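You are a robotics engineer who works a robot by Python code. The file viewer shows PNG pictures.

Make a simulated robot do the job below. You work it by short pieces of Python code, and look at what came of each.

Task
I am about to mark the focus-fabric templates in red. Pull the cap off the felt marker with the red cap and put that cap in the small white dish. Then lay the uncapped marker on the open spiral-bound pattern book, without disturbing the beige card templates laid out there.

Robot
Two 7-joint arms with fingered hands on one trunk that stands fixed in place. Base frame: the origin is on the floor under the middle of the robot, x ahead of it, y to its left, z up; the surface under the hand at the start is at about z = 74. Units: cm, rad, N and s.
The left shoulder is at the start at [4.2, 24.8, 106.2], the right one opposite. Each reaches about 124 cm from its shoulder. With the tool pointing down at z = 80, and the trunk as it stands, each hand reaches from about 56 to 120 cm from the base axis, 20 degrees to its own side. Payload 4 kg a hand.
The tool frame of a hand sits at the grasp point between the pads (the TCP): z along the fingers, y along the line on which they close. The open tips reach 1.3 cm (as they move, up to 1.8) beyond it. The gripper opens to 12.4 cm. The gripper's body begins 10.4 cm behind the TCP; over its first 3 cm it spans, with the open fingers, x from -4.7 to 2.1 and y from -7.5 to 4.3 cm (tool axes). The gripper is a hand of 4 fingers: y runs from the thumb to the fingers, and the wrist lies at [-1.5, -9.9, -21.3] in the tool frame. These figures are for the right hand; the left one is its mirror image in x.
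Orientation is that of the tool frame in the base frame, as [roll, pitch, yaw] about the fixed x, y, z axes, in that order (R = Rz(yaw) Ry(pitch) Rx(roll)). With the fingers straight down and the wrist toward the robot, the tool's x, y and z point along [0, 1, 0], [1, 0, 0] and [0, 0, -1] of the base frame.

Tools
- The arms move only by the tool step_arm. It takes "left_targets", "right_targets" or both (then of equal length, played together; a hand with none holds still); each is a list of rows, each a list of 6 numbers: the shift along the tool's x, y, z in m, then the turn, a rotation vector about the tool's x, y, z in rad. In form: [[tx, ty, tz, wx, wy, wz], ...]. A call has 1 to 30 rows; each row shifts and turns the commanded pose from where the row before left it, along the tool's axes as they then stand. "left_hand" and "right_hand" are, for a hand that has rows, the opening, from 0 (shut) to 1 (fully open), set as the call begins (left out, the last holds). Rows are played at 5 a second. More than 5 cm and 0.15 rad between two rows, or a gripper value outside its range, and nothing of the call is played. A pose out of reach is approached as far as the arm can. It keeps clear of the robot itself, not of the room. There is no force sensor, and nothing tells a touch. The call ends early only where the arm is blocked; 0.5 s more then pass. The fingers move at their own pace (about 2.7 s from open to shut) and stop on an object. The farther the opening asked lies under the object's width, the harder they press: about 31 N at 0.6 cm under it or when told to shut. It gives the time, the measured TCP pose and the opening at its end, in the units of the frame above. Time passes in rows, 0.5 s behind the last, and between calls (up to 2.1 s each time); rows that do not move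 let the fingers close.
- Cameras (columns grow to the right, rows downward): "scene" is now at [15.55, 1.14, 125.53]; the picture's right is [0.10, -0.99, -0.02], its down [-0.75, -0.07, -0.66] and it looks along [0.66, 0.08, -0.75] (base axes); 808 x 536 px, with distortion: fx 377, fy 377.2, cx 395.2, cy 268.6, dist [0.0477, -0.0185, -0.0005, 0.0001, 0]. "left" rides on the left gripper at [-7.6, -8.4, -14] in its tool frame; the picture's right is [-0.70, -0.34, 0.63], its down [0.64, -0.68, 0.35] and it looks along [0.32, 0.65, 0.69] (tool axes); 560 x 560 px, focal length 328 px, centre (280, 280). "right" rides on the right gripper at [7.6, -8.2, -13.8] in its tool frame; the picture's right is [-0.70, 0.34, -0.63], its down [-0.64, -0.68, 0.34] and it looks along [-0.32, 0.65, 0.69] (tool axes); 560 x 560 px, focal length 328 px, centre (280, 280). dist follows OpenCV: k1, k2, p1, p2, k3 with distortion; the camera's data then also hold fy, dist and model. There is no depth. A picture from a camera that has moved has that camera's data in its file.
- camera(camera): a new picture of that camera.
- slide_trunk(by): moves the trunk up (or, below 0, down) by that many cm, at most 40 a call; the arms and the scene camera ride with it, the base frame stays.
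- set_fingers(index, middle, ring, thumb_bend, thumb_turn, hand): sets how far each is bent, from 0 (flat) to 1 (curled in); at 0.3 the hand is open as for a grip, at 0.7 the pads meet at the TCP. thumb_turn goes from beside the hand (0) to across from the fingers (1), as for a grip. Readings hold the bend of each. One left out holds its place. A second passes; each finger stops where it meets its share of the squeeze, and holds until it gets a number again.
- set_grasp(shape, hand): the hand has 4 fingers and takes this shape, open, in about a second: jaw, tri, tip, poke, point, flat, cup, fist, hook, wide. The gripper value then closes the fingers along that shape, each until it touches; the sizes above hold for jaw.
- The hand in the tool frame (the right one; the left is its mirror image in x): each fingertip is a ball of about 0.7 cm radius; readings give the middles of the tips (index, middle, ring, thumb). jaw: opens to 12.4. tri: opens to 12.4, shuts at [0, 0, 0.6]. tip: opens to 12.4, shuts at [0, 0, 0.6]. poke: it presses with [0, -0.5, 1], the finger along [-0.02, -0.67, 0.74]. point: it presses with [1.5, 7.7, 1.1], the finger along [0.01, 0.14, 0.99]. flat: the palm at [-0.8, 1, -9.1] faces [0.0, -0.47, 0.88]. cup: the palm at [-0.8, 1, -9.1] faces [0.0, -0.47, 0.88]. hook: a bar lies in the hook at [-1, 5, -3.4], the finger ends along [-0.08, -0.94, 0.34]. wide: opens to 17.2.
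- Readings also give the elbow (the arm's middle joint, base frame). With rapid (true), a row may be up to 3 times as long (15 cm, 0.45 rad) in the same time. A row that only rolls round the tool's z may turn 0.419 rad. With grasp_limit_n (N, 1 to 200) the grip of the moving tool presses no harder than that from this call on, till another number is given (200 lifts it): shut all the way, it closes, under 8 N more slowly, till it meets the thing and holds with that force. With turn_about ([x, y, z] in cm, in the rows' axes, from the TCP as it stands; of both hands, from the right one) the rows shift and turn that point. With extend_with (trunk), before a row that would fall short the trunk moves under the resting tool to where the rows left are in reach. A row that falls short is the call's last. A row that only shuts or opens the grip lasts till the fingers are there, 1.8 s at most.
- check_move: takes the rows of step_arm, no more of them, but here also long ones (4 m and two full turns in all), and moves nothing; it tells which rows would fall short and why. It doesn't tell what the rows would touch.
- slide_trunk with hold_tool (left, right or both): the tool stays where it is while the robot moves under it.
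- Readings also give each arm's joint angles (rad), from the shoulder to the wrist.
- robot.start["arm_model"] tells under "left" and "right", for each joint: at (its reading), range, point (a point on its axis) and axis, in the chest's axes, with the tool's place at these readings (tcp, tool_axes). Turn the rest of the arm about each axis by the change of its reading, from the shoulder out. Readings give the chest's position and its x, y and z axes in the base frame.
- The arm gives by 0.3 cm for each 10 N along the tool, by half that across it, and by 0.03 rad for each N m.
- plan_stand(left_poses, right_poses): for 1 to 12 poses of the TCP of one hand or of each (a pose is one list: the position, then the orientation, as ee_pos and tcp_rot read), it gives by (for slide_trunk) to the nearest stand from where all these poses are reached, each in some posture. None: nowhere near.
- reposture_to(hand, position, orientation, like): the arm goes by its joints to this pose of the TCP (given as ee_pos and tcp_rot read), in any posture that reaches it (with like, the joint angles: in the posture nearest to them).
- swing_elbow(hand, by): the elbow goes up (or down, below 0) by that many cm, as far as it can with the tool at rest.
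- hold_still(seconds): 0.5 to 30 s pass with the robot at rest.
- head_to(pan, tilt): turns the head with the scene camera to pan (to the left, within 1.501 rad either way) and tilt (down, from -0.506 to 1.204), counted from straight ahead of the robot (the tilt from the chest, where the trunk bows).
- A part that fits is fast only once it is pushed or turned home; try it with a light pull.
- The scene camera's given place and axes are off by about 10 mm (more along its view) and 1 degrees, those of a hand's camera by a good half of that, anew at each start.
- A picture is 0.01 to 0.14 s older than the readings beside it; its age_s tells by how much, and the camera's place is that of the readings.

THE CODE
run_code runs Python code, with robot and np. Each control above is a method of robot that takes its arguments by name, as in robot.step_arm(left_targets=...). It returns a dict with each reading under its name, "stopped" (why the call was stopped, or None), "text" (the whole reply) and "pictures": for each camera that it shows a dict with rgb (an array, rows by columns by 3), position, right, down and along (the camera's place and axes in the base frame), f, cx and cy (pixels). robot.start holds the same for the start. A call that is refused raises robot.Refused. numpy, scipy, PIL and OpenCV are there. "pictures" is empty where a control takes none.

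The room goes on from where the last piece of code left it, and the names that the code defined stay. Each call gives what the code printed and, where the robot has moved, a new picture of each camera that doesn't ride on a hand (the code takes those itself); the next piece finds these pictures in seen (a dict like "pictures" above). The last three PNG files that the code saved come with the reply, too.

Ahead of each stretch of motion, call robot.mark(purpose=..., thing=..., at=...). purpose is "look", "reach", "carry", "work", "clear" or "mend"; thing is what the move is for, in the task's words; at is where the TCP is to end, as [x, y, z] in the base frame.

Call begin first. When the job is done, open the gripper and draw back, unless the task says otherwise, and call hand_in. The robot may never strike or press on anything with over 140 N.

Request:
begin()

```text
The code runs in /workdir/runs/start0.
clock: 0.0
left_ee_pos: [60.98, 36.43, 93.64]
left_tcp_rot: [-3.14, 0.001, 1.57]
left_finger_gap: 12.35
left_shape: jaw
left_bend: [0.3, 0.3, 0.3, 0.3, 0.98]
left_fingertips: [[-0.79, 6.92, 0.5], [0.85, 6.91, 0.53], [2.63, 7.02, -0.06], [0.01, -6.93, 0.09]]
left_joint angles: [0.831, 0.878, -0.201, 2.271, 0.927, -1.892, 0.675]
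left_elbow: [28.19, 64.55, 82.14]
right_ee_pos: [61.74, -14.02, 98.67]
right_tcp_rot: [-3.141, 0.0, 1.572]
right_finger_gap: 12.37
right_shape: jaw
right_bend: [0.3, 0.3, 0.3, 0.3, 0.98]
right_fingertips: [[0.78, 6.92, 0.55], [-0.9, 6.83, 0.48], [-2.54, 6.98, 0.03], [0.0, -6.96, 0.09]]
right_joint angles: [1.333, 0.648, -0.77, 2.246, 0.934, -2.018, 1.115]
right_elbow: [45.13, -53.67, 92.14]
trunk travel left (down, up): [-22.5, 25.3]
chest position: [0.76, 0.12, 106.56]
chest axes: [[0.9875, -0.0002, -0.1578], [0.0, 1.0, -0.0012], [0.1578, 0.0011, 0.9875]]
head pan, tilt: [0.103, 0.691]
at 0 s; pictures: scene
```

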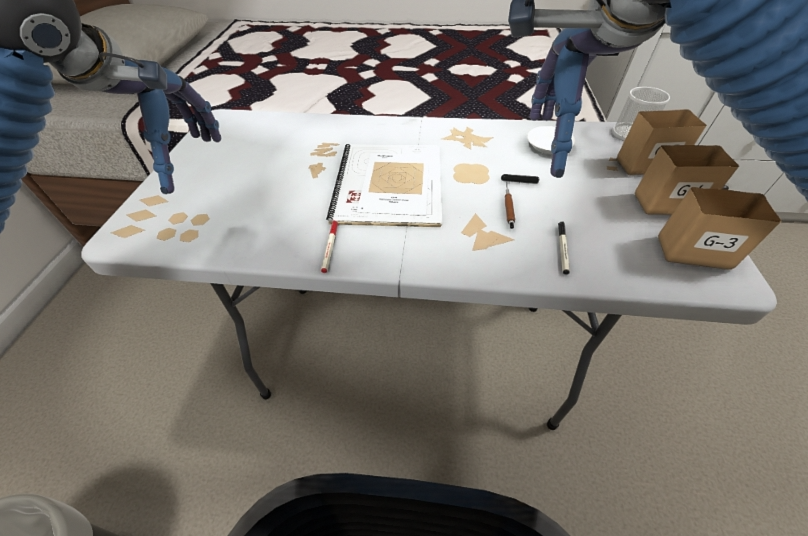

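```python
import numpy as np, cv2, json
from PIL import Image
print(robot.start.keys())
S=robot.start['pictures']['scene']
print({k:v for k,v in S.items() if k!='rgb'})
im=Image.fromarray(S['rgb'])
im.crop((290,110,620,290)).resize((1650,900),Image.LANCZOS).save('a.png')
L=robot.camera(camera='left')['pictures']['left']; R=robot.camera(camera='right')['pictures']['right']
print({k:v for k,v in L.items() if k!='rgb'});print({k:v for k,v in R.items() if k!='rgb'})
Image.fromarray(L['rgb']).resize((1120,1120),Image.LANCZOS).save('l.png');Image.fromarray(R['rgb']).resize((1120,1120),Image.LANCZOS).save('r.png')
print(robot.start['arm_model'])
```

```text
dict_keys(['stopped', 'text', 'clock', 'left_ee_pos', 'left_tcp_rot', 'left_finger_gap', 'left_shape', 'left_bend', 'left_fingertips', 'left_joint angles', 'left_elbow', 'right_ee_pos', 'right_tcp_rot', 'right_finger_gap', 'right_shape', 'right_bend', 'right_fingertips', 'right_joint angles', 'right_elbow', 'trunk travel left (down, up)', 'chest position', 'chest axes', 'head pan, tilt', 'pictures', 'arm_model'])
{'position': array([ 15.55,   1.14, 125.53]), 'right': array([ 0.1016, -0.9947, -0.0151]), 'down': array([-0.7479, -0.0664, -0.6604]), 'along': array([ 0.656 ,  0.0784, -0.7507]), 'f': 377.0, 'cx': 395.2, 'cy': 268.6, 'fy': 377.2, 'dist': array([ 0.0477, -0.0185, -0.0005,  0.0001,  0.    ]), 'model': 'radial', 'age_s': 0.034}
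{'position': array([ 52.56,  28.79, 107.66]), 'right': array([-0.3382, -0.6976, -0.6316]), 'down': array([-0.6828,  0.6438, -0.3455]), 'along': array([ 0.6476,  0.3145, -0.694 ]), 'f': 328.5, 'cx': 280.0, 'cy': 280.0, 'age_s': 0.035}
{'position': array([ 53.46,  -6.49, 112.63]), 'right': array([ 0.3371, -0.695 ,  0.6351]), 'down': array([-0.6811, -0.6457, -0.3452]), 'along': array([ 0.65  , -0.3162, -0.6909]), 'f': 328.5, 'cx': 280.0, 'cy': 280.0, 'age_s': 0.053}
{'left': {'at': [0.83147, 0.87808, -0.20089, 2.2705, 0.92747, -1.89194, 0.67544], 'range': [[-1.15192, 2.96706], [-0.40143, 2.56563], [-2.56563, 2.56563], [0.03491, 2.51327], [-2.86234, 2.86234], [-2.00713, 2.00713], [-3.00197, 3.00197]], 'point': [[3.45, 16.15, 0.16], [3.45, 24.68, 0.17], [10.84, 36.7, -6.5], [30.91, 64.26, -19.76], [38.42, 56.99, -7.93], [47.7, 37.61, 16.64], [51.68, 37.61, 12.84]], 'axis': [[0.0002, -1.0, -0.0011], [0.6702, -0.0007, 0.7422], [-0.4739, -0.77, 0.4272], [0.426, -0.625, -0.6541], [-0.2845, 0.5938, -0.7526], [-0.4317, -0.7803, -0.4525], [-0.7225, -0.0012, 0.6914]], 'slides': [False, False, False, False, False, False, False], 'tcp': [60.91, 36.14, -2.81], 'tool_axes': [[-0.0008, 1.0, 0.0009], [0.987, 0.0007, 0.1609], [0.1609, 0.0011, -0.987]]}, 'right': {'at': [1.33326, 0.64699, -0.76899, 2.24624, 0.93358, -2.01708, 1.11544], 'range': [[-1.15192, 2.96706], [-0.40143, 2.56563], [-2.56563, 2.56563], [0.03491, 2.51327], [-2.86234, 2.86234], [-2.00713, 2.00713], [-3.00197, 3.00197]], 'point': [[3.46, -16.4, 0.12], [3.46, -24.93, 0.11], [15.57, -34.33, -2.77], [45.94, -54.23, -7.29], [48.88, -42.25, 2.57], [47.64, -15.83, 21.71], [51.62, -15.83, 17.91]], 'axis': [[0.0002, -1.0, -0.0011], [-0.2306, 0.0011, -0.9731], [0.7766, -0.6024, -0.1847], [-0.261, -0.5743, 0.7759], [-0.0379, 0.8093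, 0.5862], [0.6201, -0.441, 0.6489], [0.7233, 0.0008, -0.6906]], 'slides': [False, False, False, False, False, False, False], 'tcp': [60.87, -14.31, 2.27], 'tool_axes': [[0.0003, 1.0, 0.0016], [0.9868, -0.0006, 0.162], [0.162, 0.0015, -0.9868]]}}
at 0 s; pictures: a.png, l.png, r.png
```

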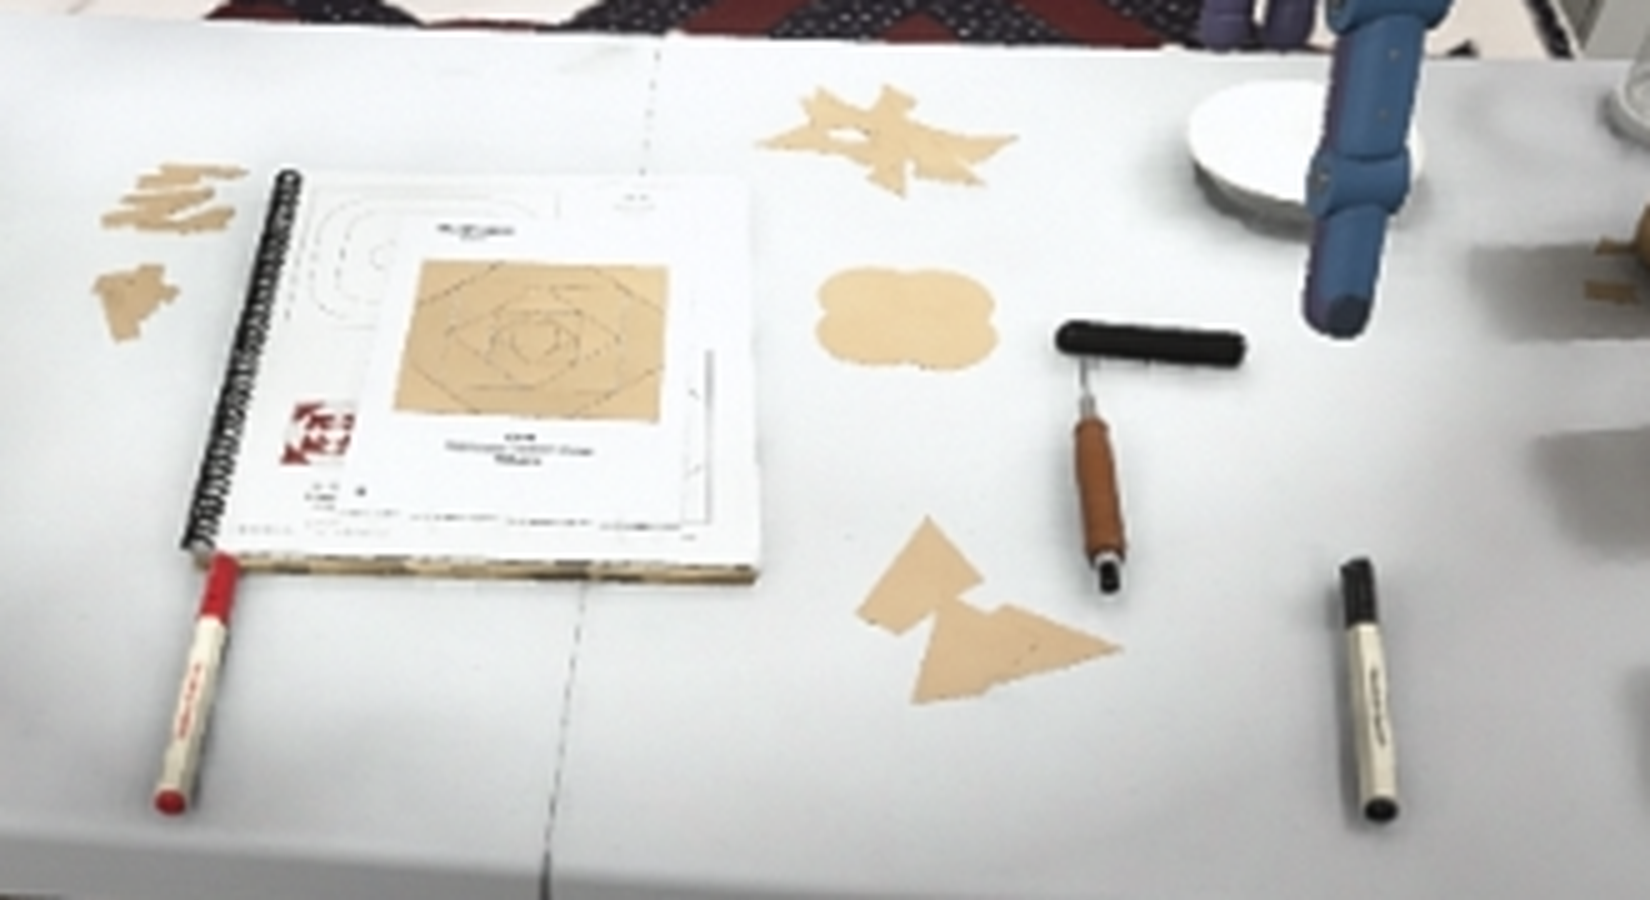

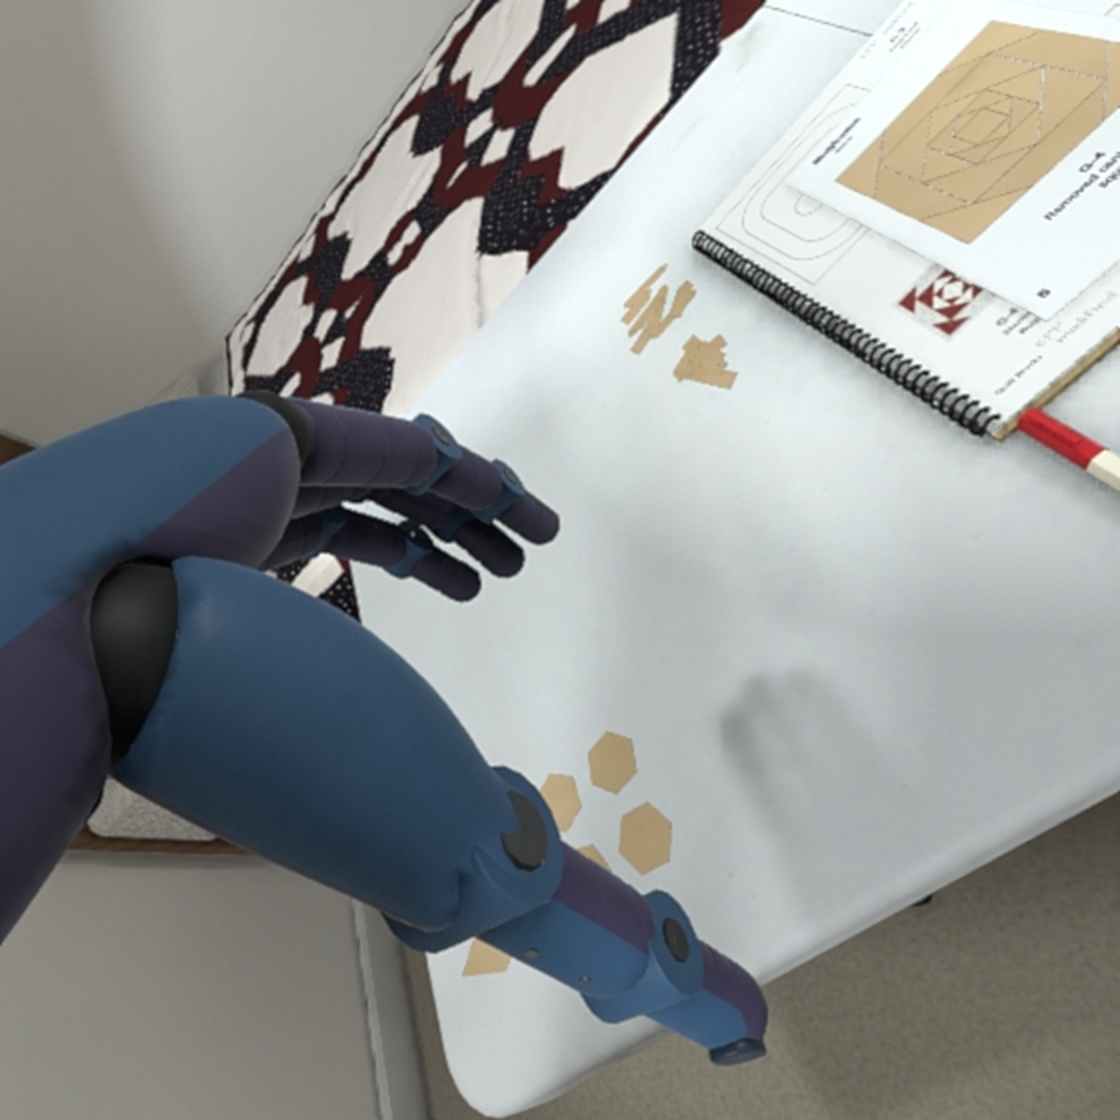

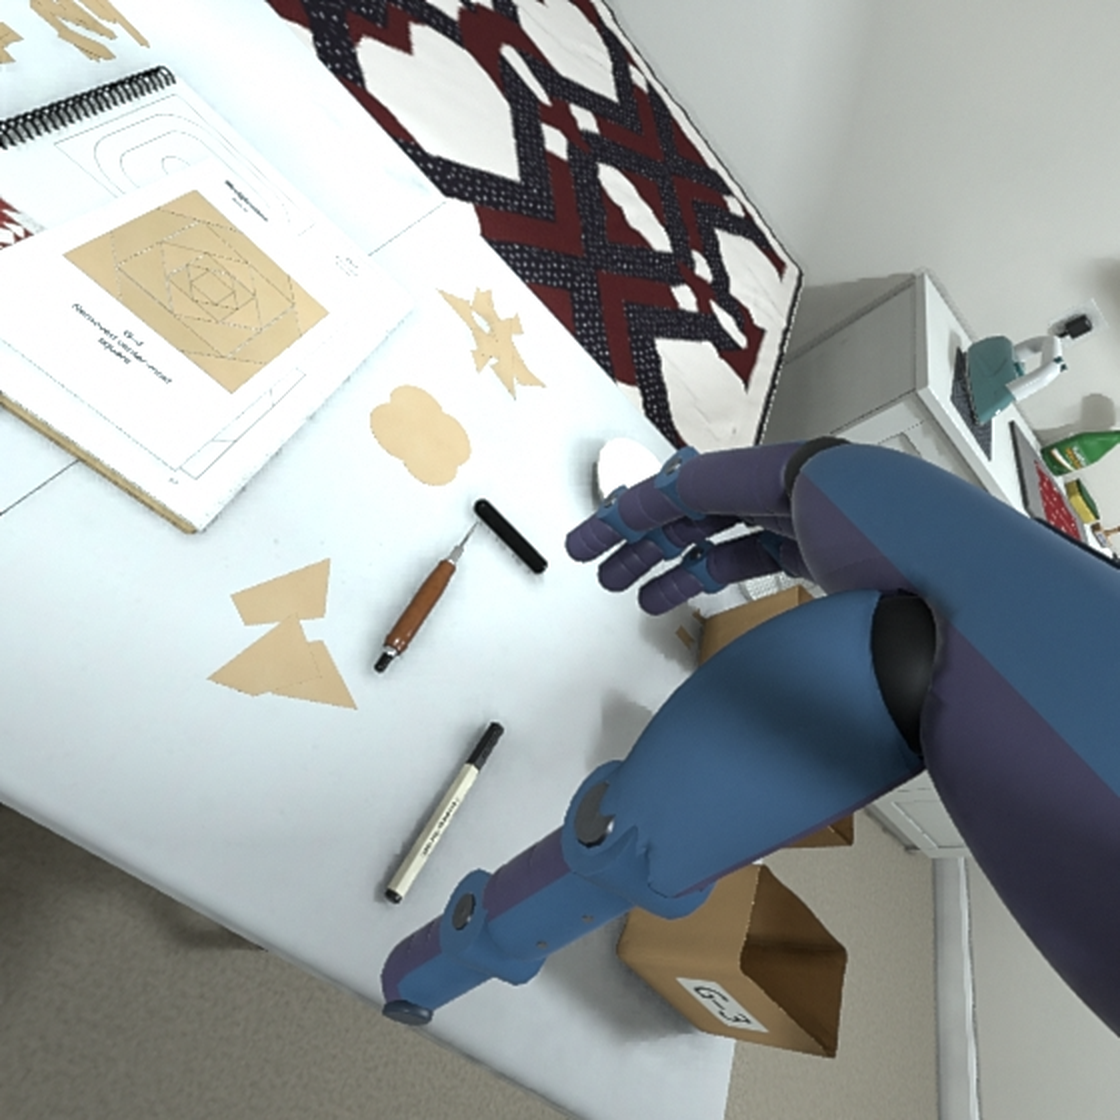

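```python
from scipy.spatial.transform import Rotation as Rot
def ray(C,u,v):
    if 'dist' in C:
        K=np.array([[C['f'],0,C['cx']],[0,C.get('fy',C['f']),C['cy']],[0,0,1]])
        x,y=cv2.undistortPoints(np.array([[[u,v]]],float),K,np.array(C['dist']))[0,0]
    else: x,y=(u-C['cx'])/C['f'],(v-C['cy'])/C['f']
    d=x*C['right']+y*C['down']+C['along']; return np.array(C['position'],float),d/np.linalg.norm(d)
def onz(C,u,v,z):
    o,d=ray(C,u,v); return o+d*(z-o[2])/d[2]
def proj(C,P):
    q=np.array(P,float)-C['position']; x,y,z=q@C['right'],q@C['down'],q@C['along']; x/=z;y/=z
    if 'dist' in C:
        k1,k2,p1,p2,k3=C['dist']; r=x*x+y*y; s=1+k1*r+k2*r*r+k3*r**3
        x,y=x*s+2*p1*x*y+p2*(r+2*x*x),y*s+p1*(r+2*y*y)+2*p2*x*y
    return np.array([C['cx']+C['f']*x,C['cy']+C.get('fy',C['f'])*y])
def tri(obs):
    A=np.zeros((3,3));b=np.zeros(3);rs=[]
    for C,u,v in obs:
        o,d=ray(C,u,v);M=np.eye(3)-np.outer(d,d);A+=M;b+=M@o;rs.append((o,M))
    P=np.linalg.solve(A,b);return P,[round(float(np.linalg.norm(M@(P-o))),2) for o,M in rs]
def crop(C,box,k,name):
    im=Image.fromarray(C['rgb']).crop(box); im.resize((im.width*k,im.height*k),Image.BICUBIC).save(name)
np.set_printoptions(precision=2,suppress=True)
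sa=lambda u,v:(S,290+u/5-.5,110+v/5-.5)
l=lambda u,v:(L,u/2-.5,v/2-.5)
r=lambda u,v:(R,u/2-.5,v/2-.5)
pts={'sq far-left':[sa(422,260),l(835,180),r(195,189)],
'sq near-left':[sa(394,409),l(968,243),r(64,255)],
'sq far-right':[sa(669,266),l(992,20),r(328,316)],
'sq near-right':[sa(659,421),r(234,393)],
'spiral far':[sa(290,174),l(697,236),r(166,70)],
'tri tip':[sa(1124,649),r(357,709)],
'tri2':[sa(912,704),r(207,679)],
'tri3':[sa(928,514),r(330,558)],
'black end':[sa(1381,810),r(393,897)],
'black cap end':[sa(1355,562),r(497,727)],
'red cap end':[sa(224,560),l(1024,417)],
'red cap start':[sa(214,618),l(1097,460)],
'book near right':[sa(757,568),r(200,529)],
}
for k,o in pts.items(): print(k,tri(o),[onz(*x,74) for x in o])
print(onz(*sa(170,802),74.8))
crop(S,(305,205,365,285),12,'a.png');crop(L,(470,170,560,270),10,'l.png');crop(S,(510,110,610,180),10,'r.png')
```

```text
sq far-left (array([91.56, 13.82, 75.11]), [1.08, 0.17, 0.93]) [array([94.4 , 15.15, 74.  ]), array([92.69, 13.24, 74.  ]), array([92.03, 13.37, 74.  ])]
sq near-left (array([80.3 , 13.5 , 75.03]), [1.09, 0.33, 0.9]) [array([82.76, 14.79, 74.  ]), array([80.74, 13.05, 74.  ]), array([80.69, 13.02, 74.  ])]
sq far-right (array([91.18,  2.44, 75.57]), [0.98, 0.11, 0.97]) [array([94.83,  3.24, 74.  ]), array([92.93,  1.28, 74.  ]), array([91.94,  1.9 , 74.  ])]
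sq near-right (array([80.61,  2.24, 75.25]), [0.83, 0.83]) [array([82.87,  3.04, 74.  ]), array([81.06,  1.7 , 74.  ])]
spiral far (array([98.44, 21.49, 75.03]), [1.02, 0.17, 0.85]) [array([101.5 ,  22.94,  74.  ]), array([99.68, 21.15, 74.  ]), array([98.8 , 21.21, 74.  ])]
tri tip (array([ 68.52, -15.53,  75.53]), [0.39, 0.39]) [array([ 70.1 , -15.62,  74.  ]), array([ 69.13, -16.32,  74.  ])]
tri2 (array([65.5 , -7.89, 74.85]), [0.59, 0.59]) [array([66.44, -7.45, 74.  ]), array([65.67, -8.53, 74.  ])]
tri3 (array([75.06, -8.67, 75.95]), [0.6, 0.6]) [array([77.54, -8.44, 74.  ]), array([76.09, -9.41, 74.  ])]
black end (array([ 61.21, -23.17,  75.55]), [0.18, 0.18]) [array([ 62.57, -23.73,  74.  ]), array([ 61.54, -24.07,  74.  ])]
black cap end (array([ 72.22, -23.71,  77.18]), [0.13, 0.13]) [array([ 75.88, -25.19,  74.  ]), array([ 73.93, -25.42,  74.  ])]
red cap end (array([69.06, 19.35, 76.65]), [0.22, 0.22]) [array([72.25, 20.25, 74.  ]), array([70.25, 18.72, 74.  ])]
red cap start (array([65.59, 19.08, 76.75]), [0.34, 0.34]) [array([68.82, 19.94, 74.  ]), array([66.44, 18.5 , 74.  ])]
book near right (array([71.94, -2.16, 75.18]), [0.8, 0.8]) [array([73.62, -1.46, 74.  ]), array([72.26, -2.82, 74.  ])]
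[58.44 19.2  74.8 ]
at 0 s; pictures: a.png, l.png, r.png
```

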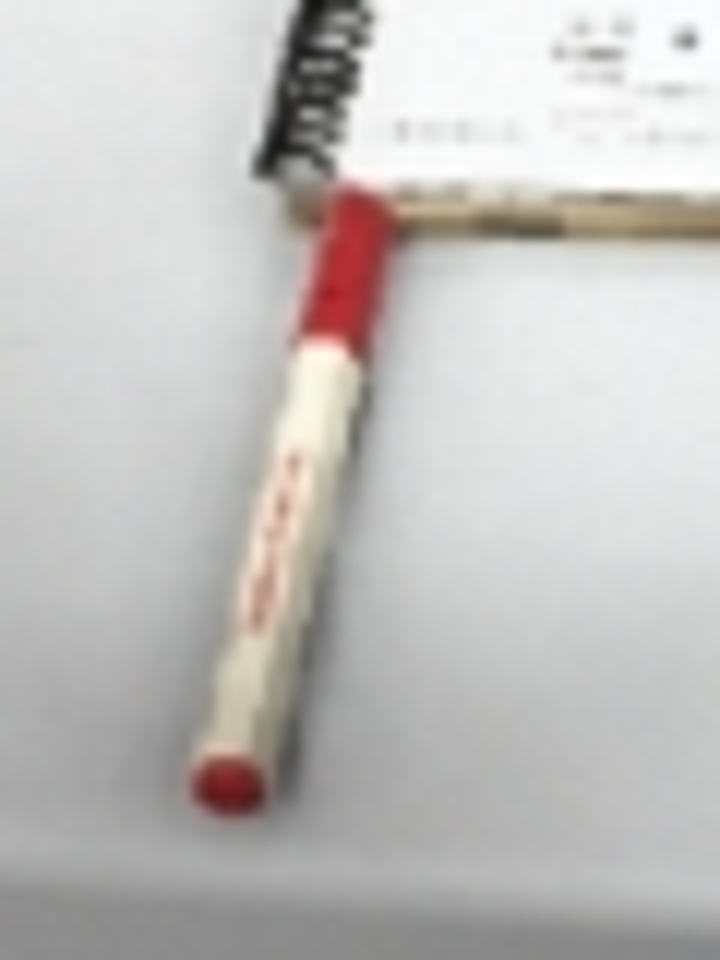

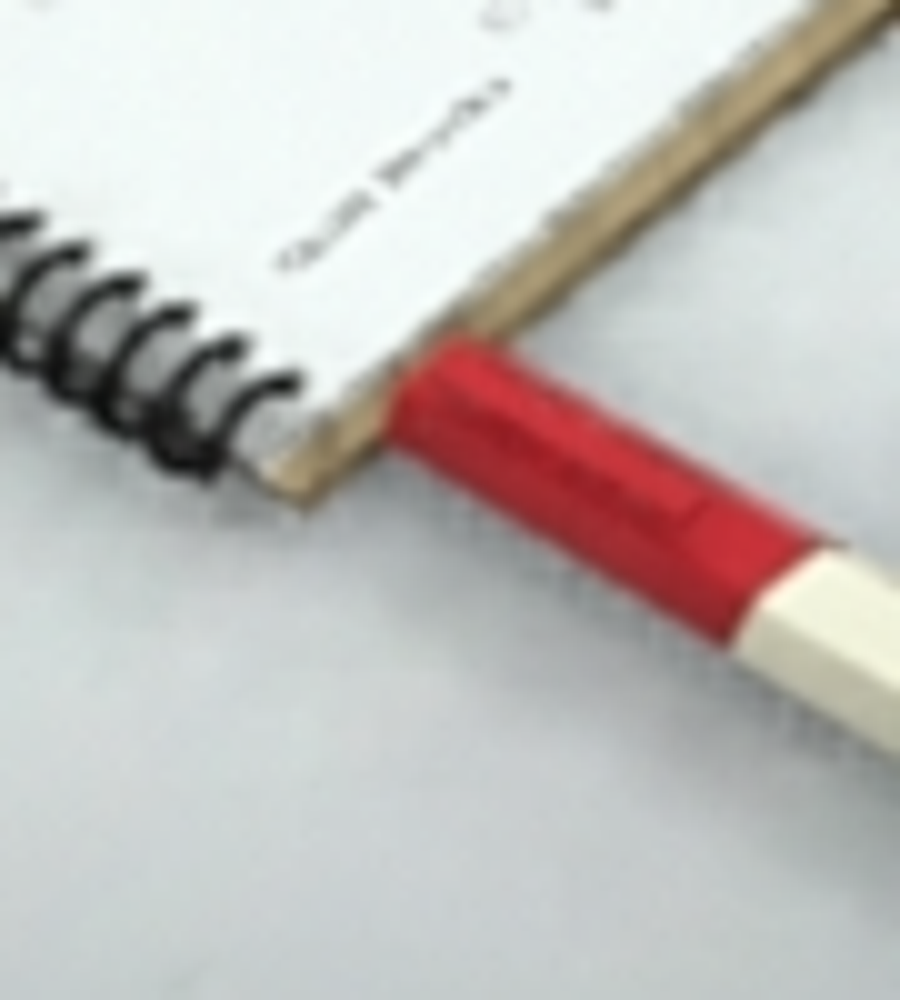

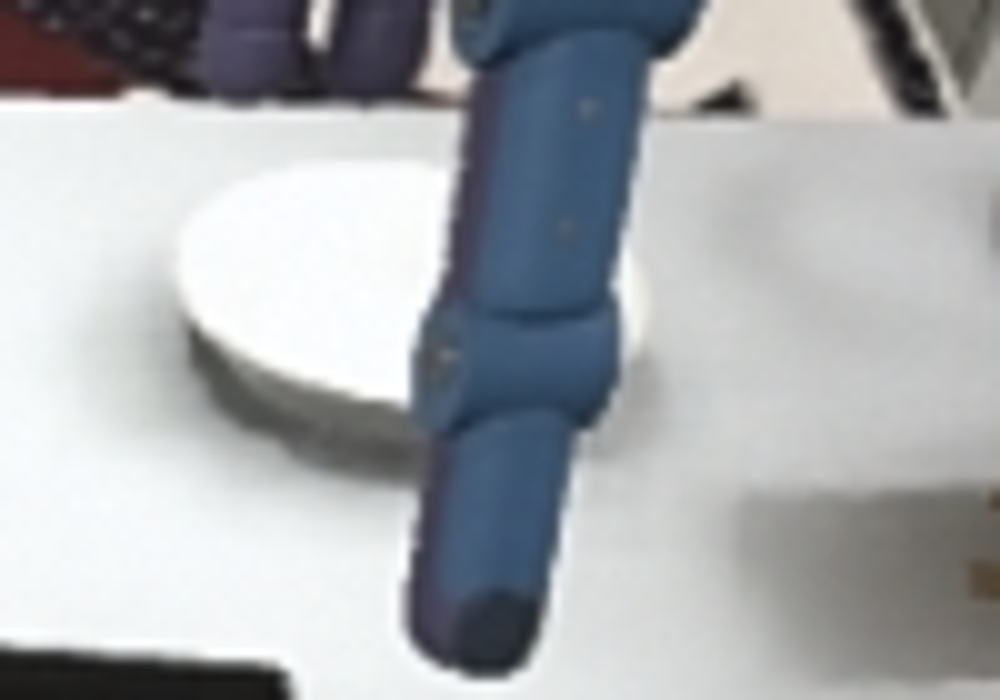

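```python
st=robot.start
def pose(rd,h): return np.array(rd[h+'_ee_pos'],float),Rot.from_euler('xyz',rd[h+'_tcp_rot']).as_matrix()
def tips(rd,h):
    p,Rm=pose(rd,h); return np.array(rd[h+'_fingertips'])@Rm.T+p
def overlay(C,P,box,k,name,rad=0.7):
    im=np.array(Image.fromarray(C['rgb']).crop(box).resize(((box[2]-box[0])*k,(box[3]-box[1])*k),Image.BICUBIC))
    for p in P:
        uv=(proj(C,p)-np.array(box[:2])+.5)*k; d=(np.array(p)-C['position'])@C['along']
        cv2.circle(im,tuple(int(x) for x in uv),max(2,int(rad*C['f']/d*k)),(0,255,0),1); cv2.circle(im,tuple(int(x) for x in uv),1,(255,255,0),-1)
    if name: Image.fromarray(im).save(name)
    return im
a=overlay(L,tips(st,'left'),(190,220,410,560),4,None); b=overlay(R,tips(st,'right'),(150,220,370,560),4,None)
Image.fromarray(np.hstack([a,b])).save('a.png')
a=overlay(S,tips(st,'left'),(130,90,250,210),7,None); b=overlay(S,tips(st,'right'),(490,80,610,200),7,None)
Image.fromarray(np.hstack([a,b])).save('l.png')
def top(C,z,x0=55,x1=110,y0=-35,y1=35,k=12):
    X,Y=np.meshgrid(np.arange(x1,x0,-1/k),np.arange(y1,y0,-1/k),indexing='ij')
    q=np.stack([X,Y,np.full_like(X,z)],-1)-C['position']; zz=q@C['along']; x=q@C['right']/zz;y=q@C['down']/zz
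    if 'dist' in C:
        k1,k2,p1,p2,k3=C['dist']; r=x*x+y*y; s=1+k1*r+k2*r*r
        x,y=x*s+2*p1*x*y+p2*(r+2*x*x),y*s+p1*(r+2*y*y)+2*p2*x*y
    return cv2.remap(C['rgb'],(C['cx']+C['f']*x).astype('f4'),(C['cy']+C.get('fy',C['f'])*y).astype('f4'),cv2.INTER_CUBIC)
Image.fromarray(np.vstack([np.hstack([top(S,74),top(L,74)]),np.hstack([top(R,74),top(L,74)//2+top(R,74)//2])])).save('r.png')
```

```text
at 0 s; pictures: a.png, l.png, r.png
```

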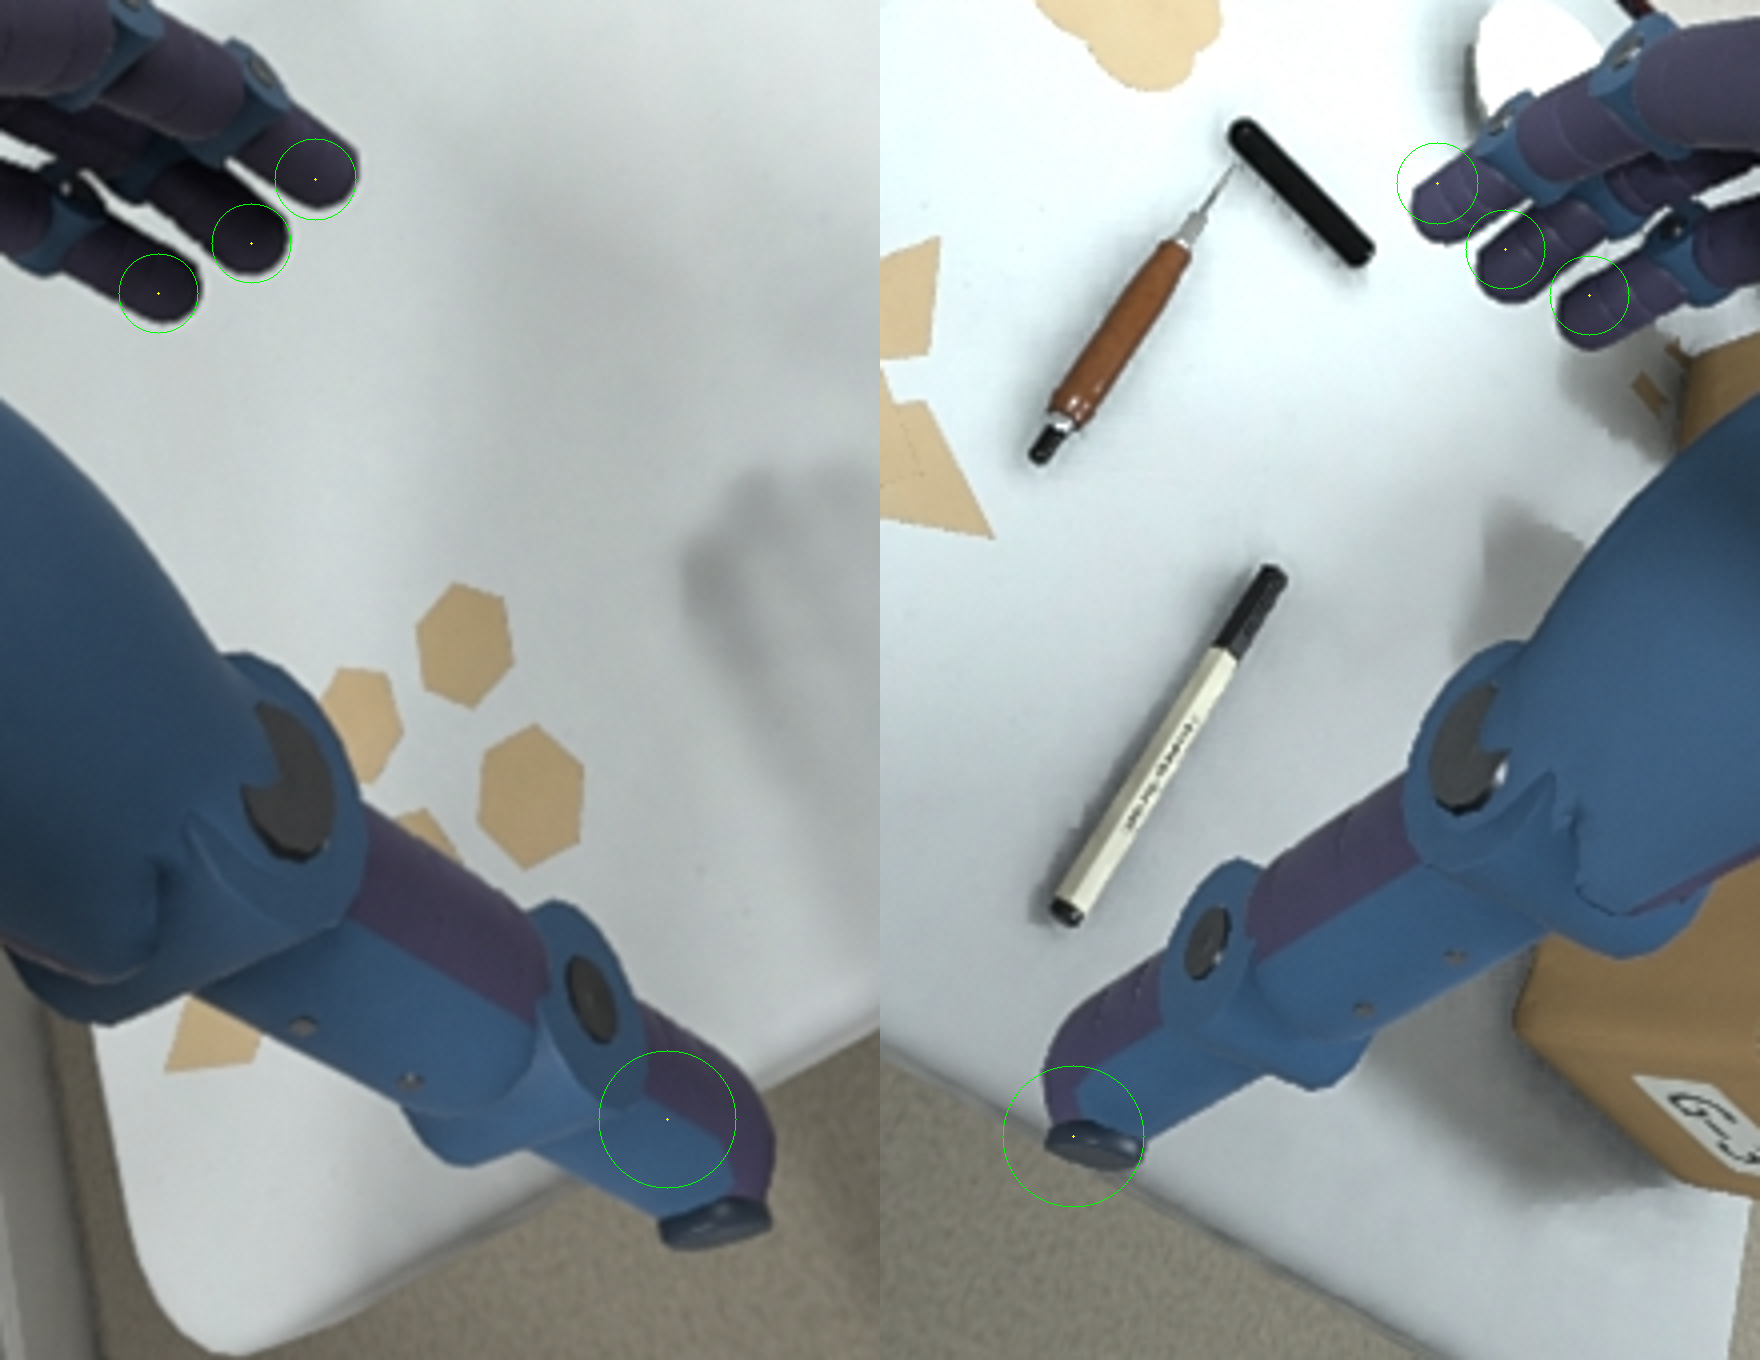

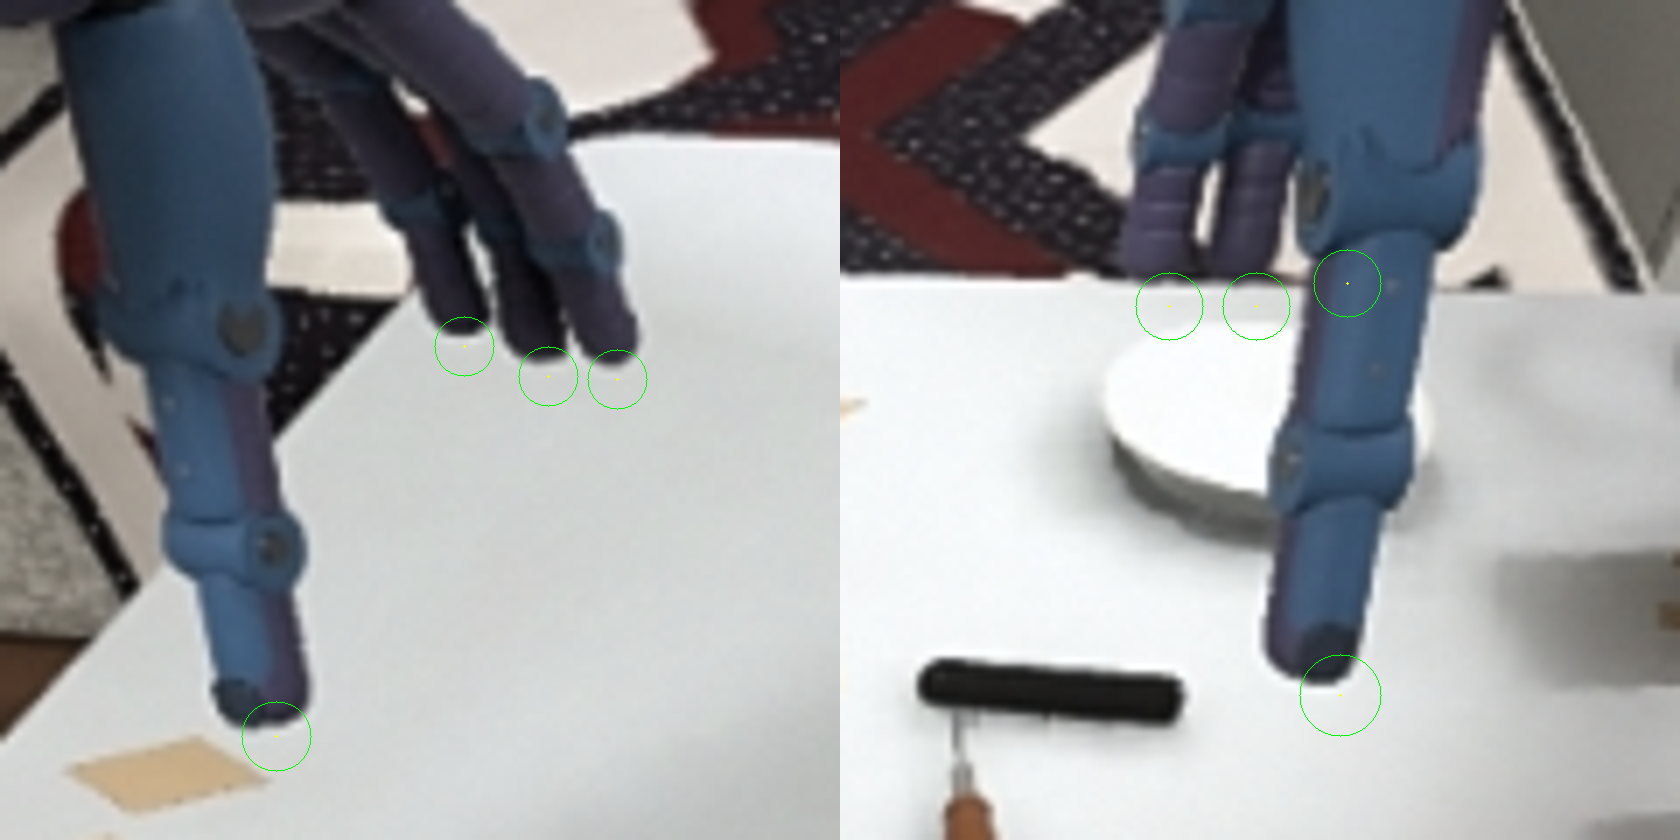

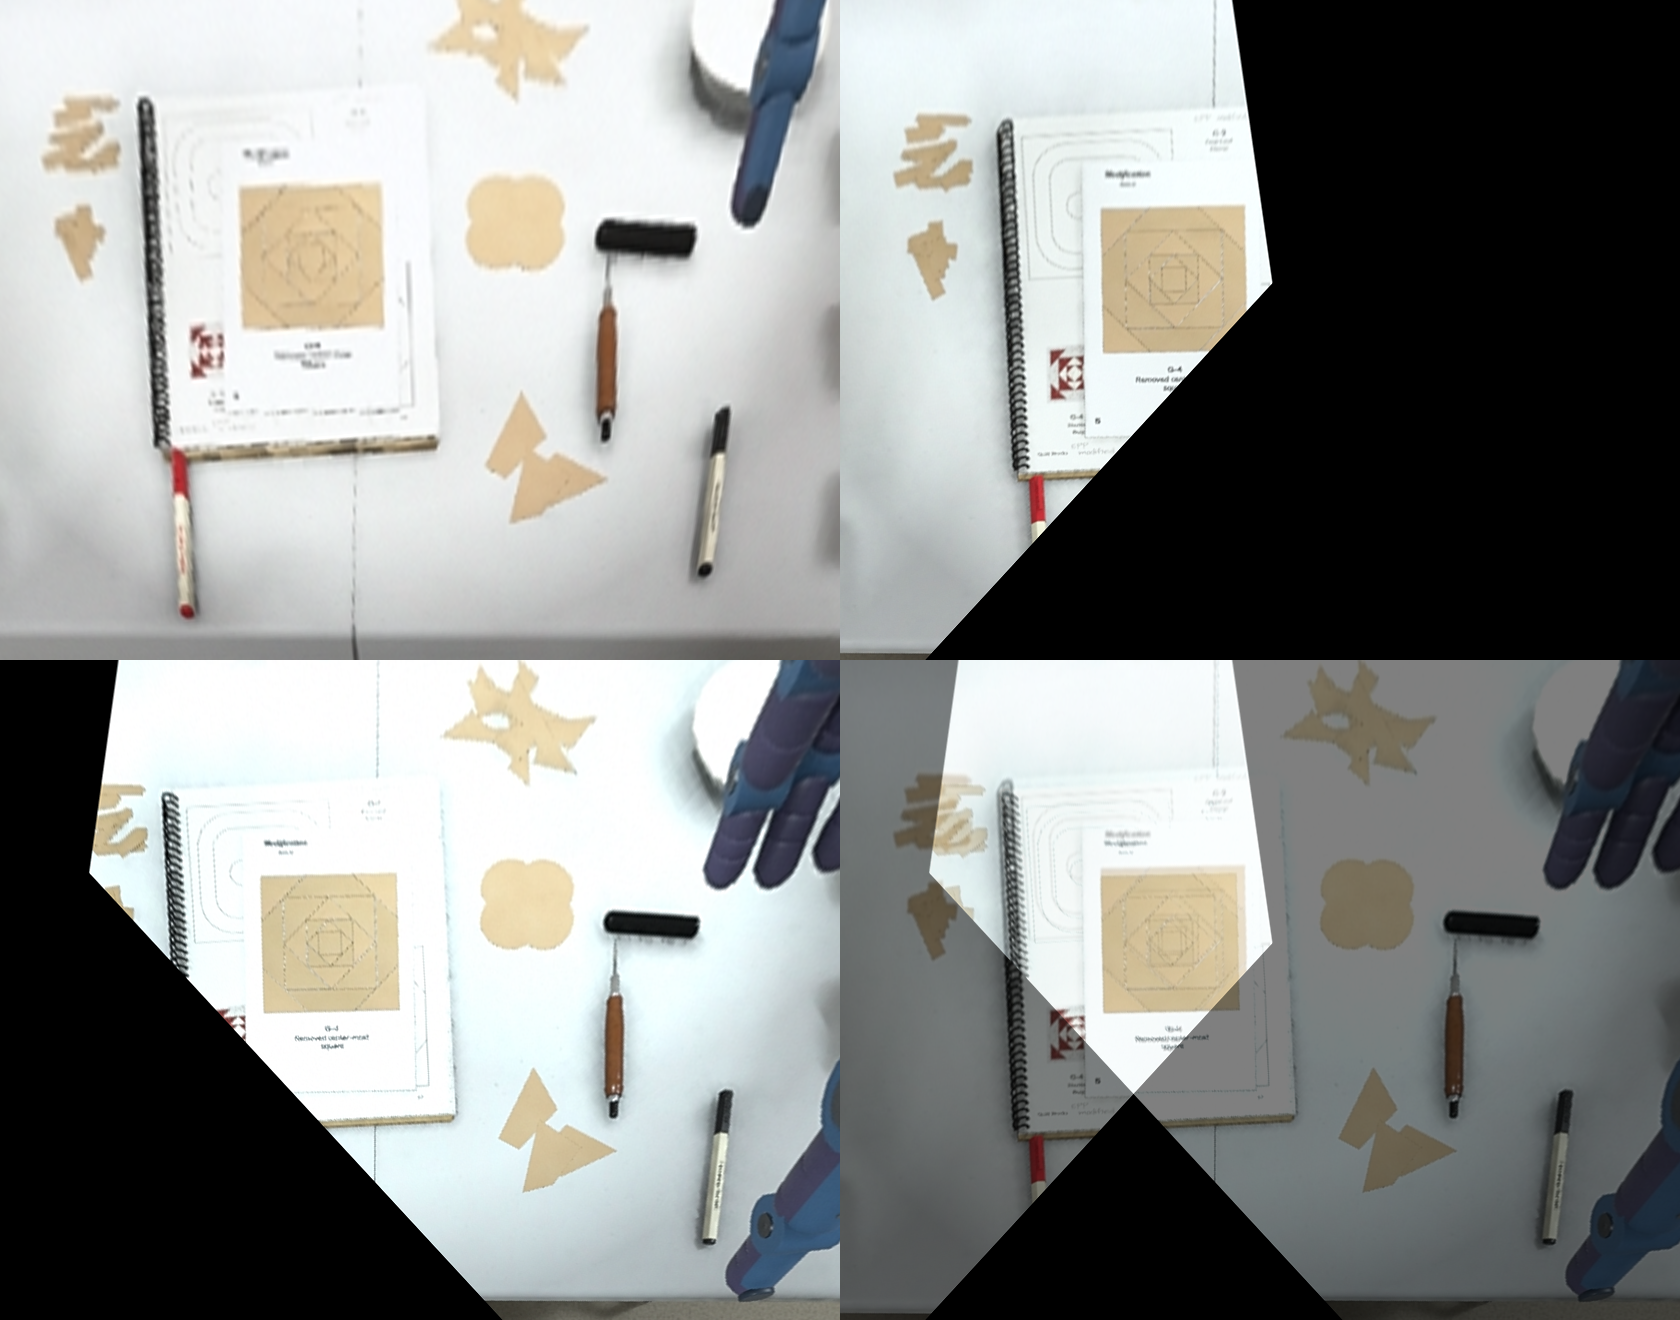

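```python
from scipy.optimize import least_squares
AM=st['arm_model']
def fk(h,q,rd=None,full=False):
    rd=rd or cur
    m=AM[h]; T=np.eye(4); ptsj=[]
    for i in range(7):
        a=np.array(m['axis'][i]);a=a/np.linalg.norm(a);p=np.array(m['point'][i]); ptsj.append((T@np.r_[p,1])[:3])
        Rm=Rot.from_rotvec(a*(q[i]-m['at'][i])).as_matrix(); A=np.eye(4);A[:3,:3]=Rm;A[:3,3]=p-Rm@p; T=T@A
    p=(T@np.r_[m['tcp'],1])[:3]; Rm=T[:3,:3]@np.array(m['tool_axes']).T
    Cx=np.array(rd['chest axes']).T; c=np.array(rd['chest position'])
    if full: return Cx@p+c,Cx@Rm,np.array(ptsj)@Cx.T+c
    return Cx@p+c,Cx@Rm
cur=st
def ik(h,p,Rm,q0,w=0.05):
    rg=np.array(AM[h]['range']); q0=np.clip(q0,rg[:,0]+.021,rg[:,1]-.021); mid=rg.mean(1); hw=(rg[:,1]-rg[:,0])/2
    def f(q):
        pp,RR=fk(h,q); return np.r_[pp-p,30*Rot.from_matrix(RR@Rm.T).as_rotvec(),w*(q-q0),0.15*((q-mid)/hw)**4]
    s=least_squares(f,q0,bounds=(rg[:,0]+.02,rg[:,1]-.02)); return s.x,np.linalg.norm(s.fun[:6])
for h in('left','right'): print(fk(h,st[h+'_joint angles'])[0],st[h+'_ee_pos'])
R0=np.array([[0,1,0],[1,0,0],[0,0,-1.]]).T
def ori(yaw,roll=0,tilt=0):
    # yaw about base z from the default; roll about tool x (+: fingers swing forward); tilt about tool y
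    return Rot.from_euler('z',yaw,degrees=True).as_matrix()@R0@Rot.from_euler('x',-roll,degrees=True).as_matrix()@Rot.from_euler('y',tilt,degrees=True).as_matrix()
print(ori(0,30))
def rows_to(p0,R0_,p1,R1,n):
    out=[];rv=Rot.from_matrix(R0_.T@R1).as_rotvec()
    for i in range(n):
        Ri=R0_@Rot.from_rotvec(rv*i/n).as_matrix()
        out.append(list(Ri.T@(np.array(p1)-p0)/n/100)+list(rv/n))
    return out
for name,h,p,Rm in [('L pick',"left",[61.5,18.6,74.7],ori(-88)),('L pick r10',"left",[61.5,18.6,74.7],ori(-88,10)),('L pick rev',"left",[61.5,18.6,74.7],ori(92)),
   ('L hold',"left",[64,2,88],ori(-88,30)),('R cap',"right",[71,2,88],ori(92,30)),('R cap45',"right",[71,2,88],ori(92,45)),('R dish',"right",[102,-29,77],ori(20,10)),('L place',"left",[75,10,76],ori(0))]:
    q,e=ik(h,np.array(p),Rm,st[h+'_joint angles']); print(name,q,round(e,2),fk(h,q,full=True)[2][[3,5]])
pl,Rl=pose(st,'left')
print(robot.check_move(left_targets=rows_to(pl,Rl,[61.5,18.6,84],ori(-88),12)+rows_to(np.array([61.5,18.6,84]),ori(-88),[61.5,18.6,74.7],ori(-88),4))['text'])
```

```text
[60.45 36.24 94.11] [60.98, 36.43, 93.64]
[ 61.22 -14.26  99.14] [61.74, -14.02, 98.67]
[[ 0.    0.87  0.5 ]
 [ 1.    0.    0.  ]
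 [ 0.    0.5  -0.87]]
L pick [ 0.88  0.82 -0.71  2.02  1.52 -1.41 -0.62] 0.0 [[31.03 61.32 80.39]
 [62.64 28.55 96.02]]
L pick r10 [ 0.74  0.78 -0.53  2.01  1.59 -1.38 -0.72] 0.0 [[27.79 60.2  76.02]
 [62.52 32.1  93.98]]
L pick rev [ 1.87  0.63 -1.95  2.02  1.45 -1.89  2.98] 0.0 [[ 47.98  52.66 111.13]
 [ 60.36   8.66  96.03]]
L hold [ 0.84  0.46 -0.46  1.98  1.59 -1.31 -0.55] 0.0 [[ 36.68  46.26  71.48]
 [ 64.82  21.28 101.51]]
R cap [ 0.97  0.39 -0.56  1.76  1.65 -1.31 -0.68] 0.0 [[ 42.06 -42.75  75.13]
 [ 73.17 -17.18 101.52]]
R cap45 [ 0.82  0.28 -0.37  1.75  1.72 -1.29 -0.81] 0.0 [[ 38.   -38.12  68.76]
 [ 73.27 -20.02  96.08]]
R dish [ 1.23  0.57 -0.83  1.19  0.96 -0.99  0.06] 0.0 [[ 45.26 -50.54  86.94]
 [ 89.87 -35.01  96.29]]
L place [ 1.19  0.62 -1.08  1.93  0.63 -1.56  1.07] 0.0 [[43.05 52.54 85.2 ]
 [65.09 11.5  97.32]]
every row is in reach
left fingertips at the last pose, as now bent (base frame): [[60.8, 11.5, 74.4], [62.5, 11.6, 74.4], [64.2, 11.6, 74.9], [61.1, 25.4, 74.8]]
at 0 s; pictures: scene
```

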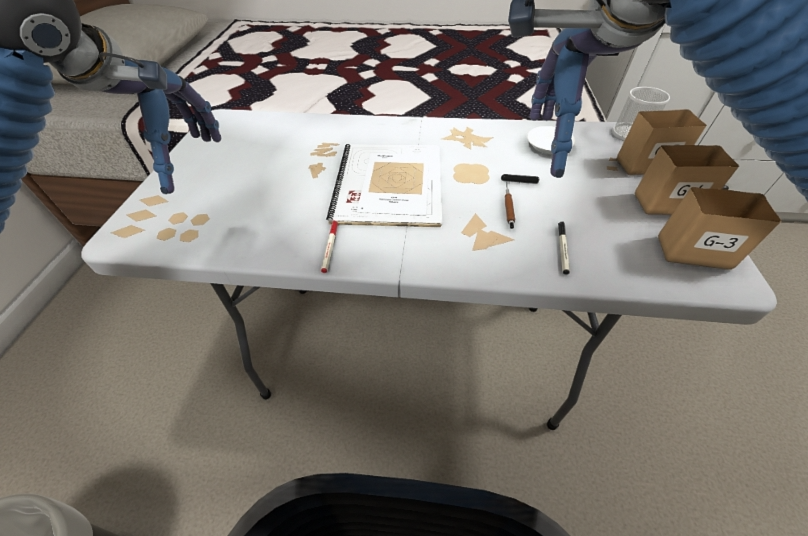

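```python
crop(S,(590,70,800,290),6,'a.png')
crop(S,(295,130,455,240),10,'l.png')
crop(R,(0,0,280,280),6,'r.png')
```

```text
at 0 s; pictures: a.png, l.png, r.png
```

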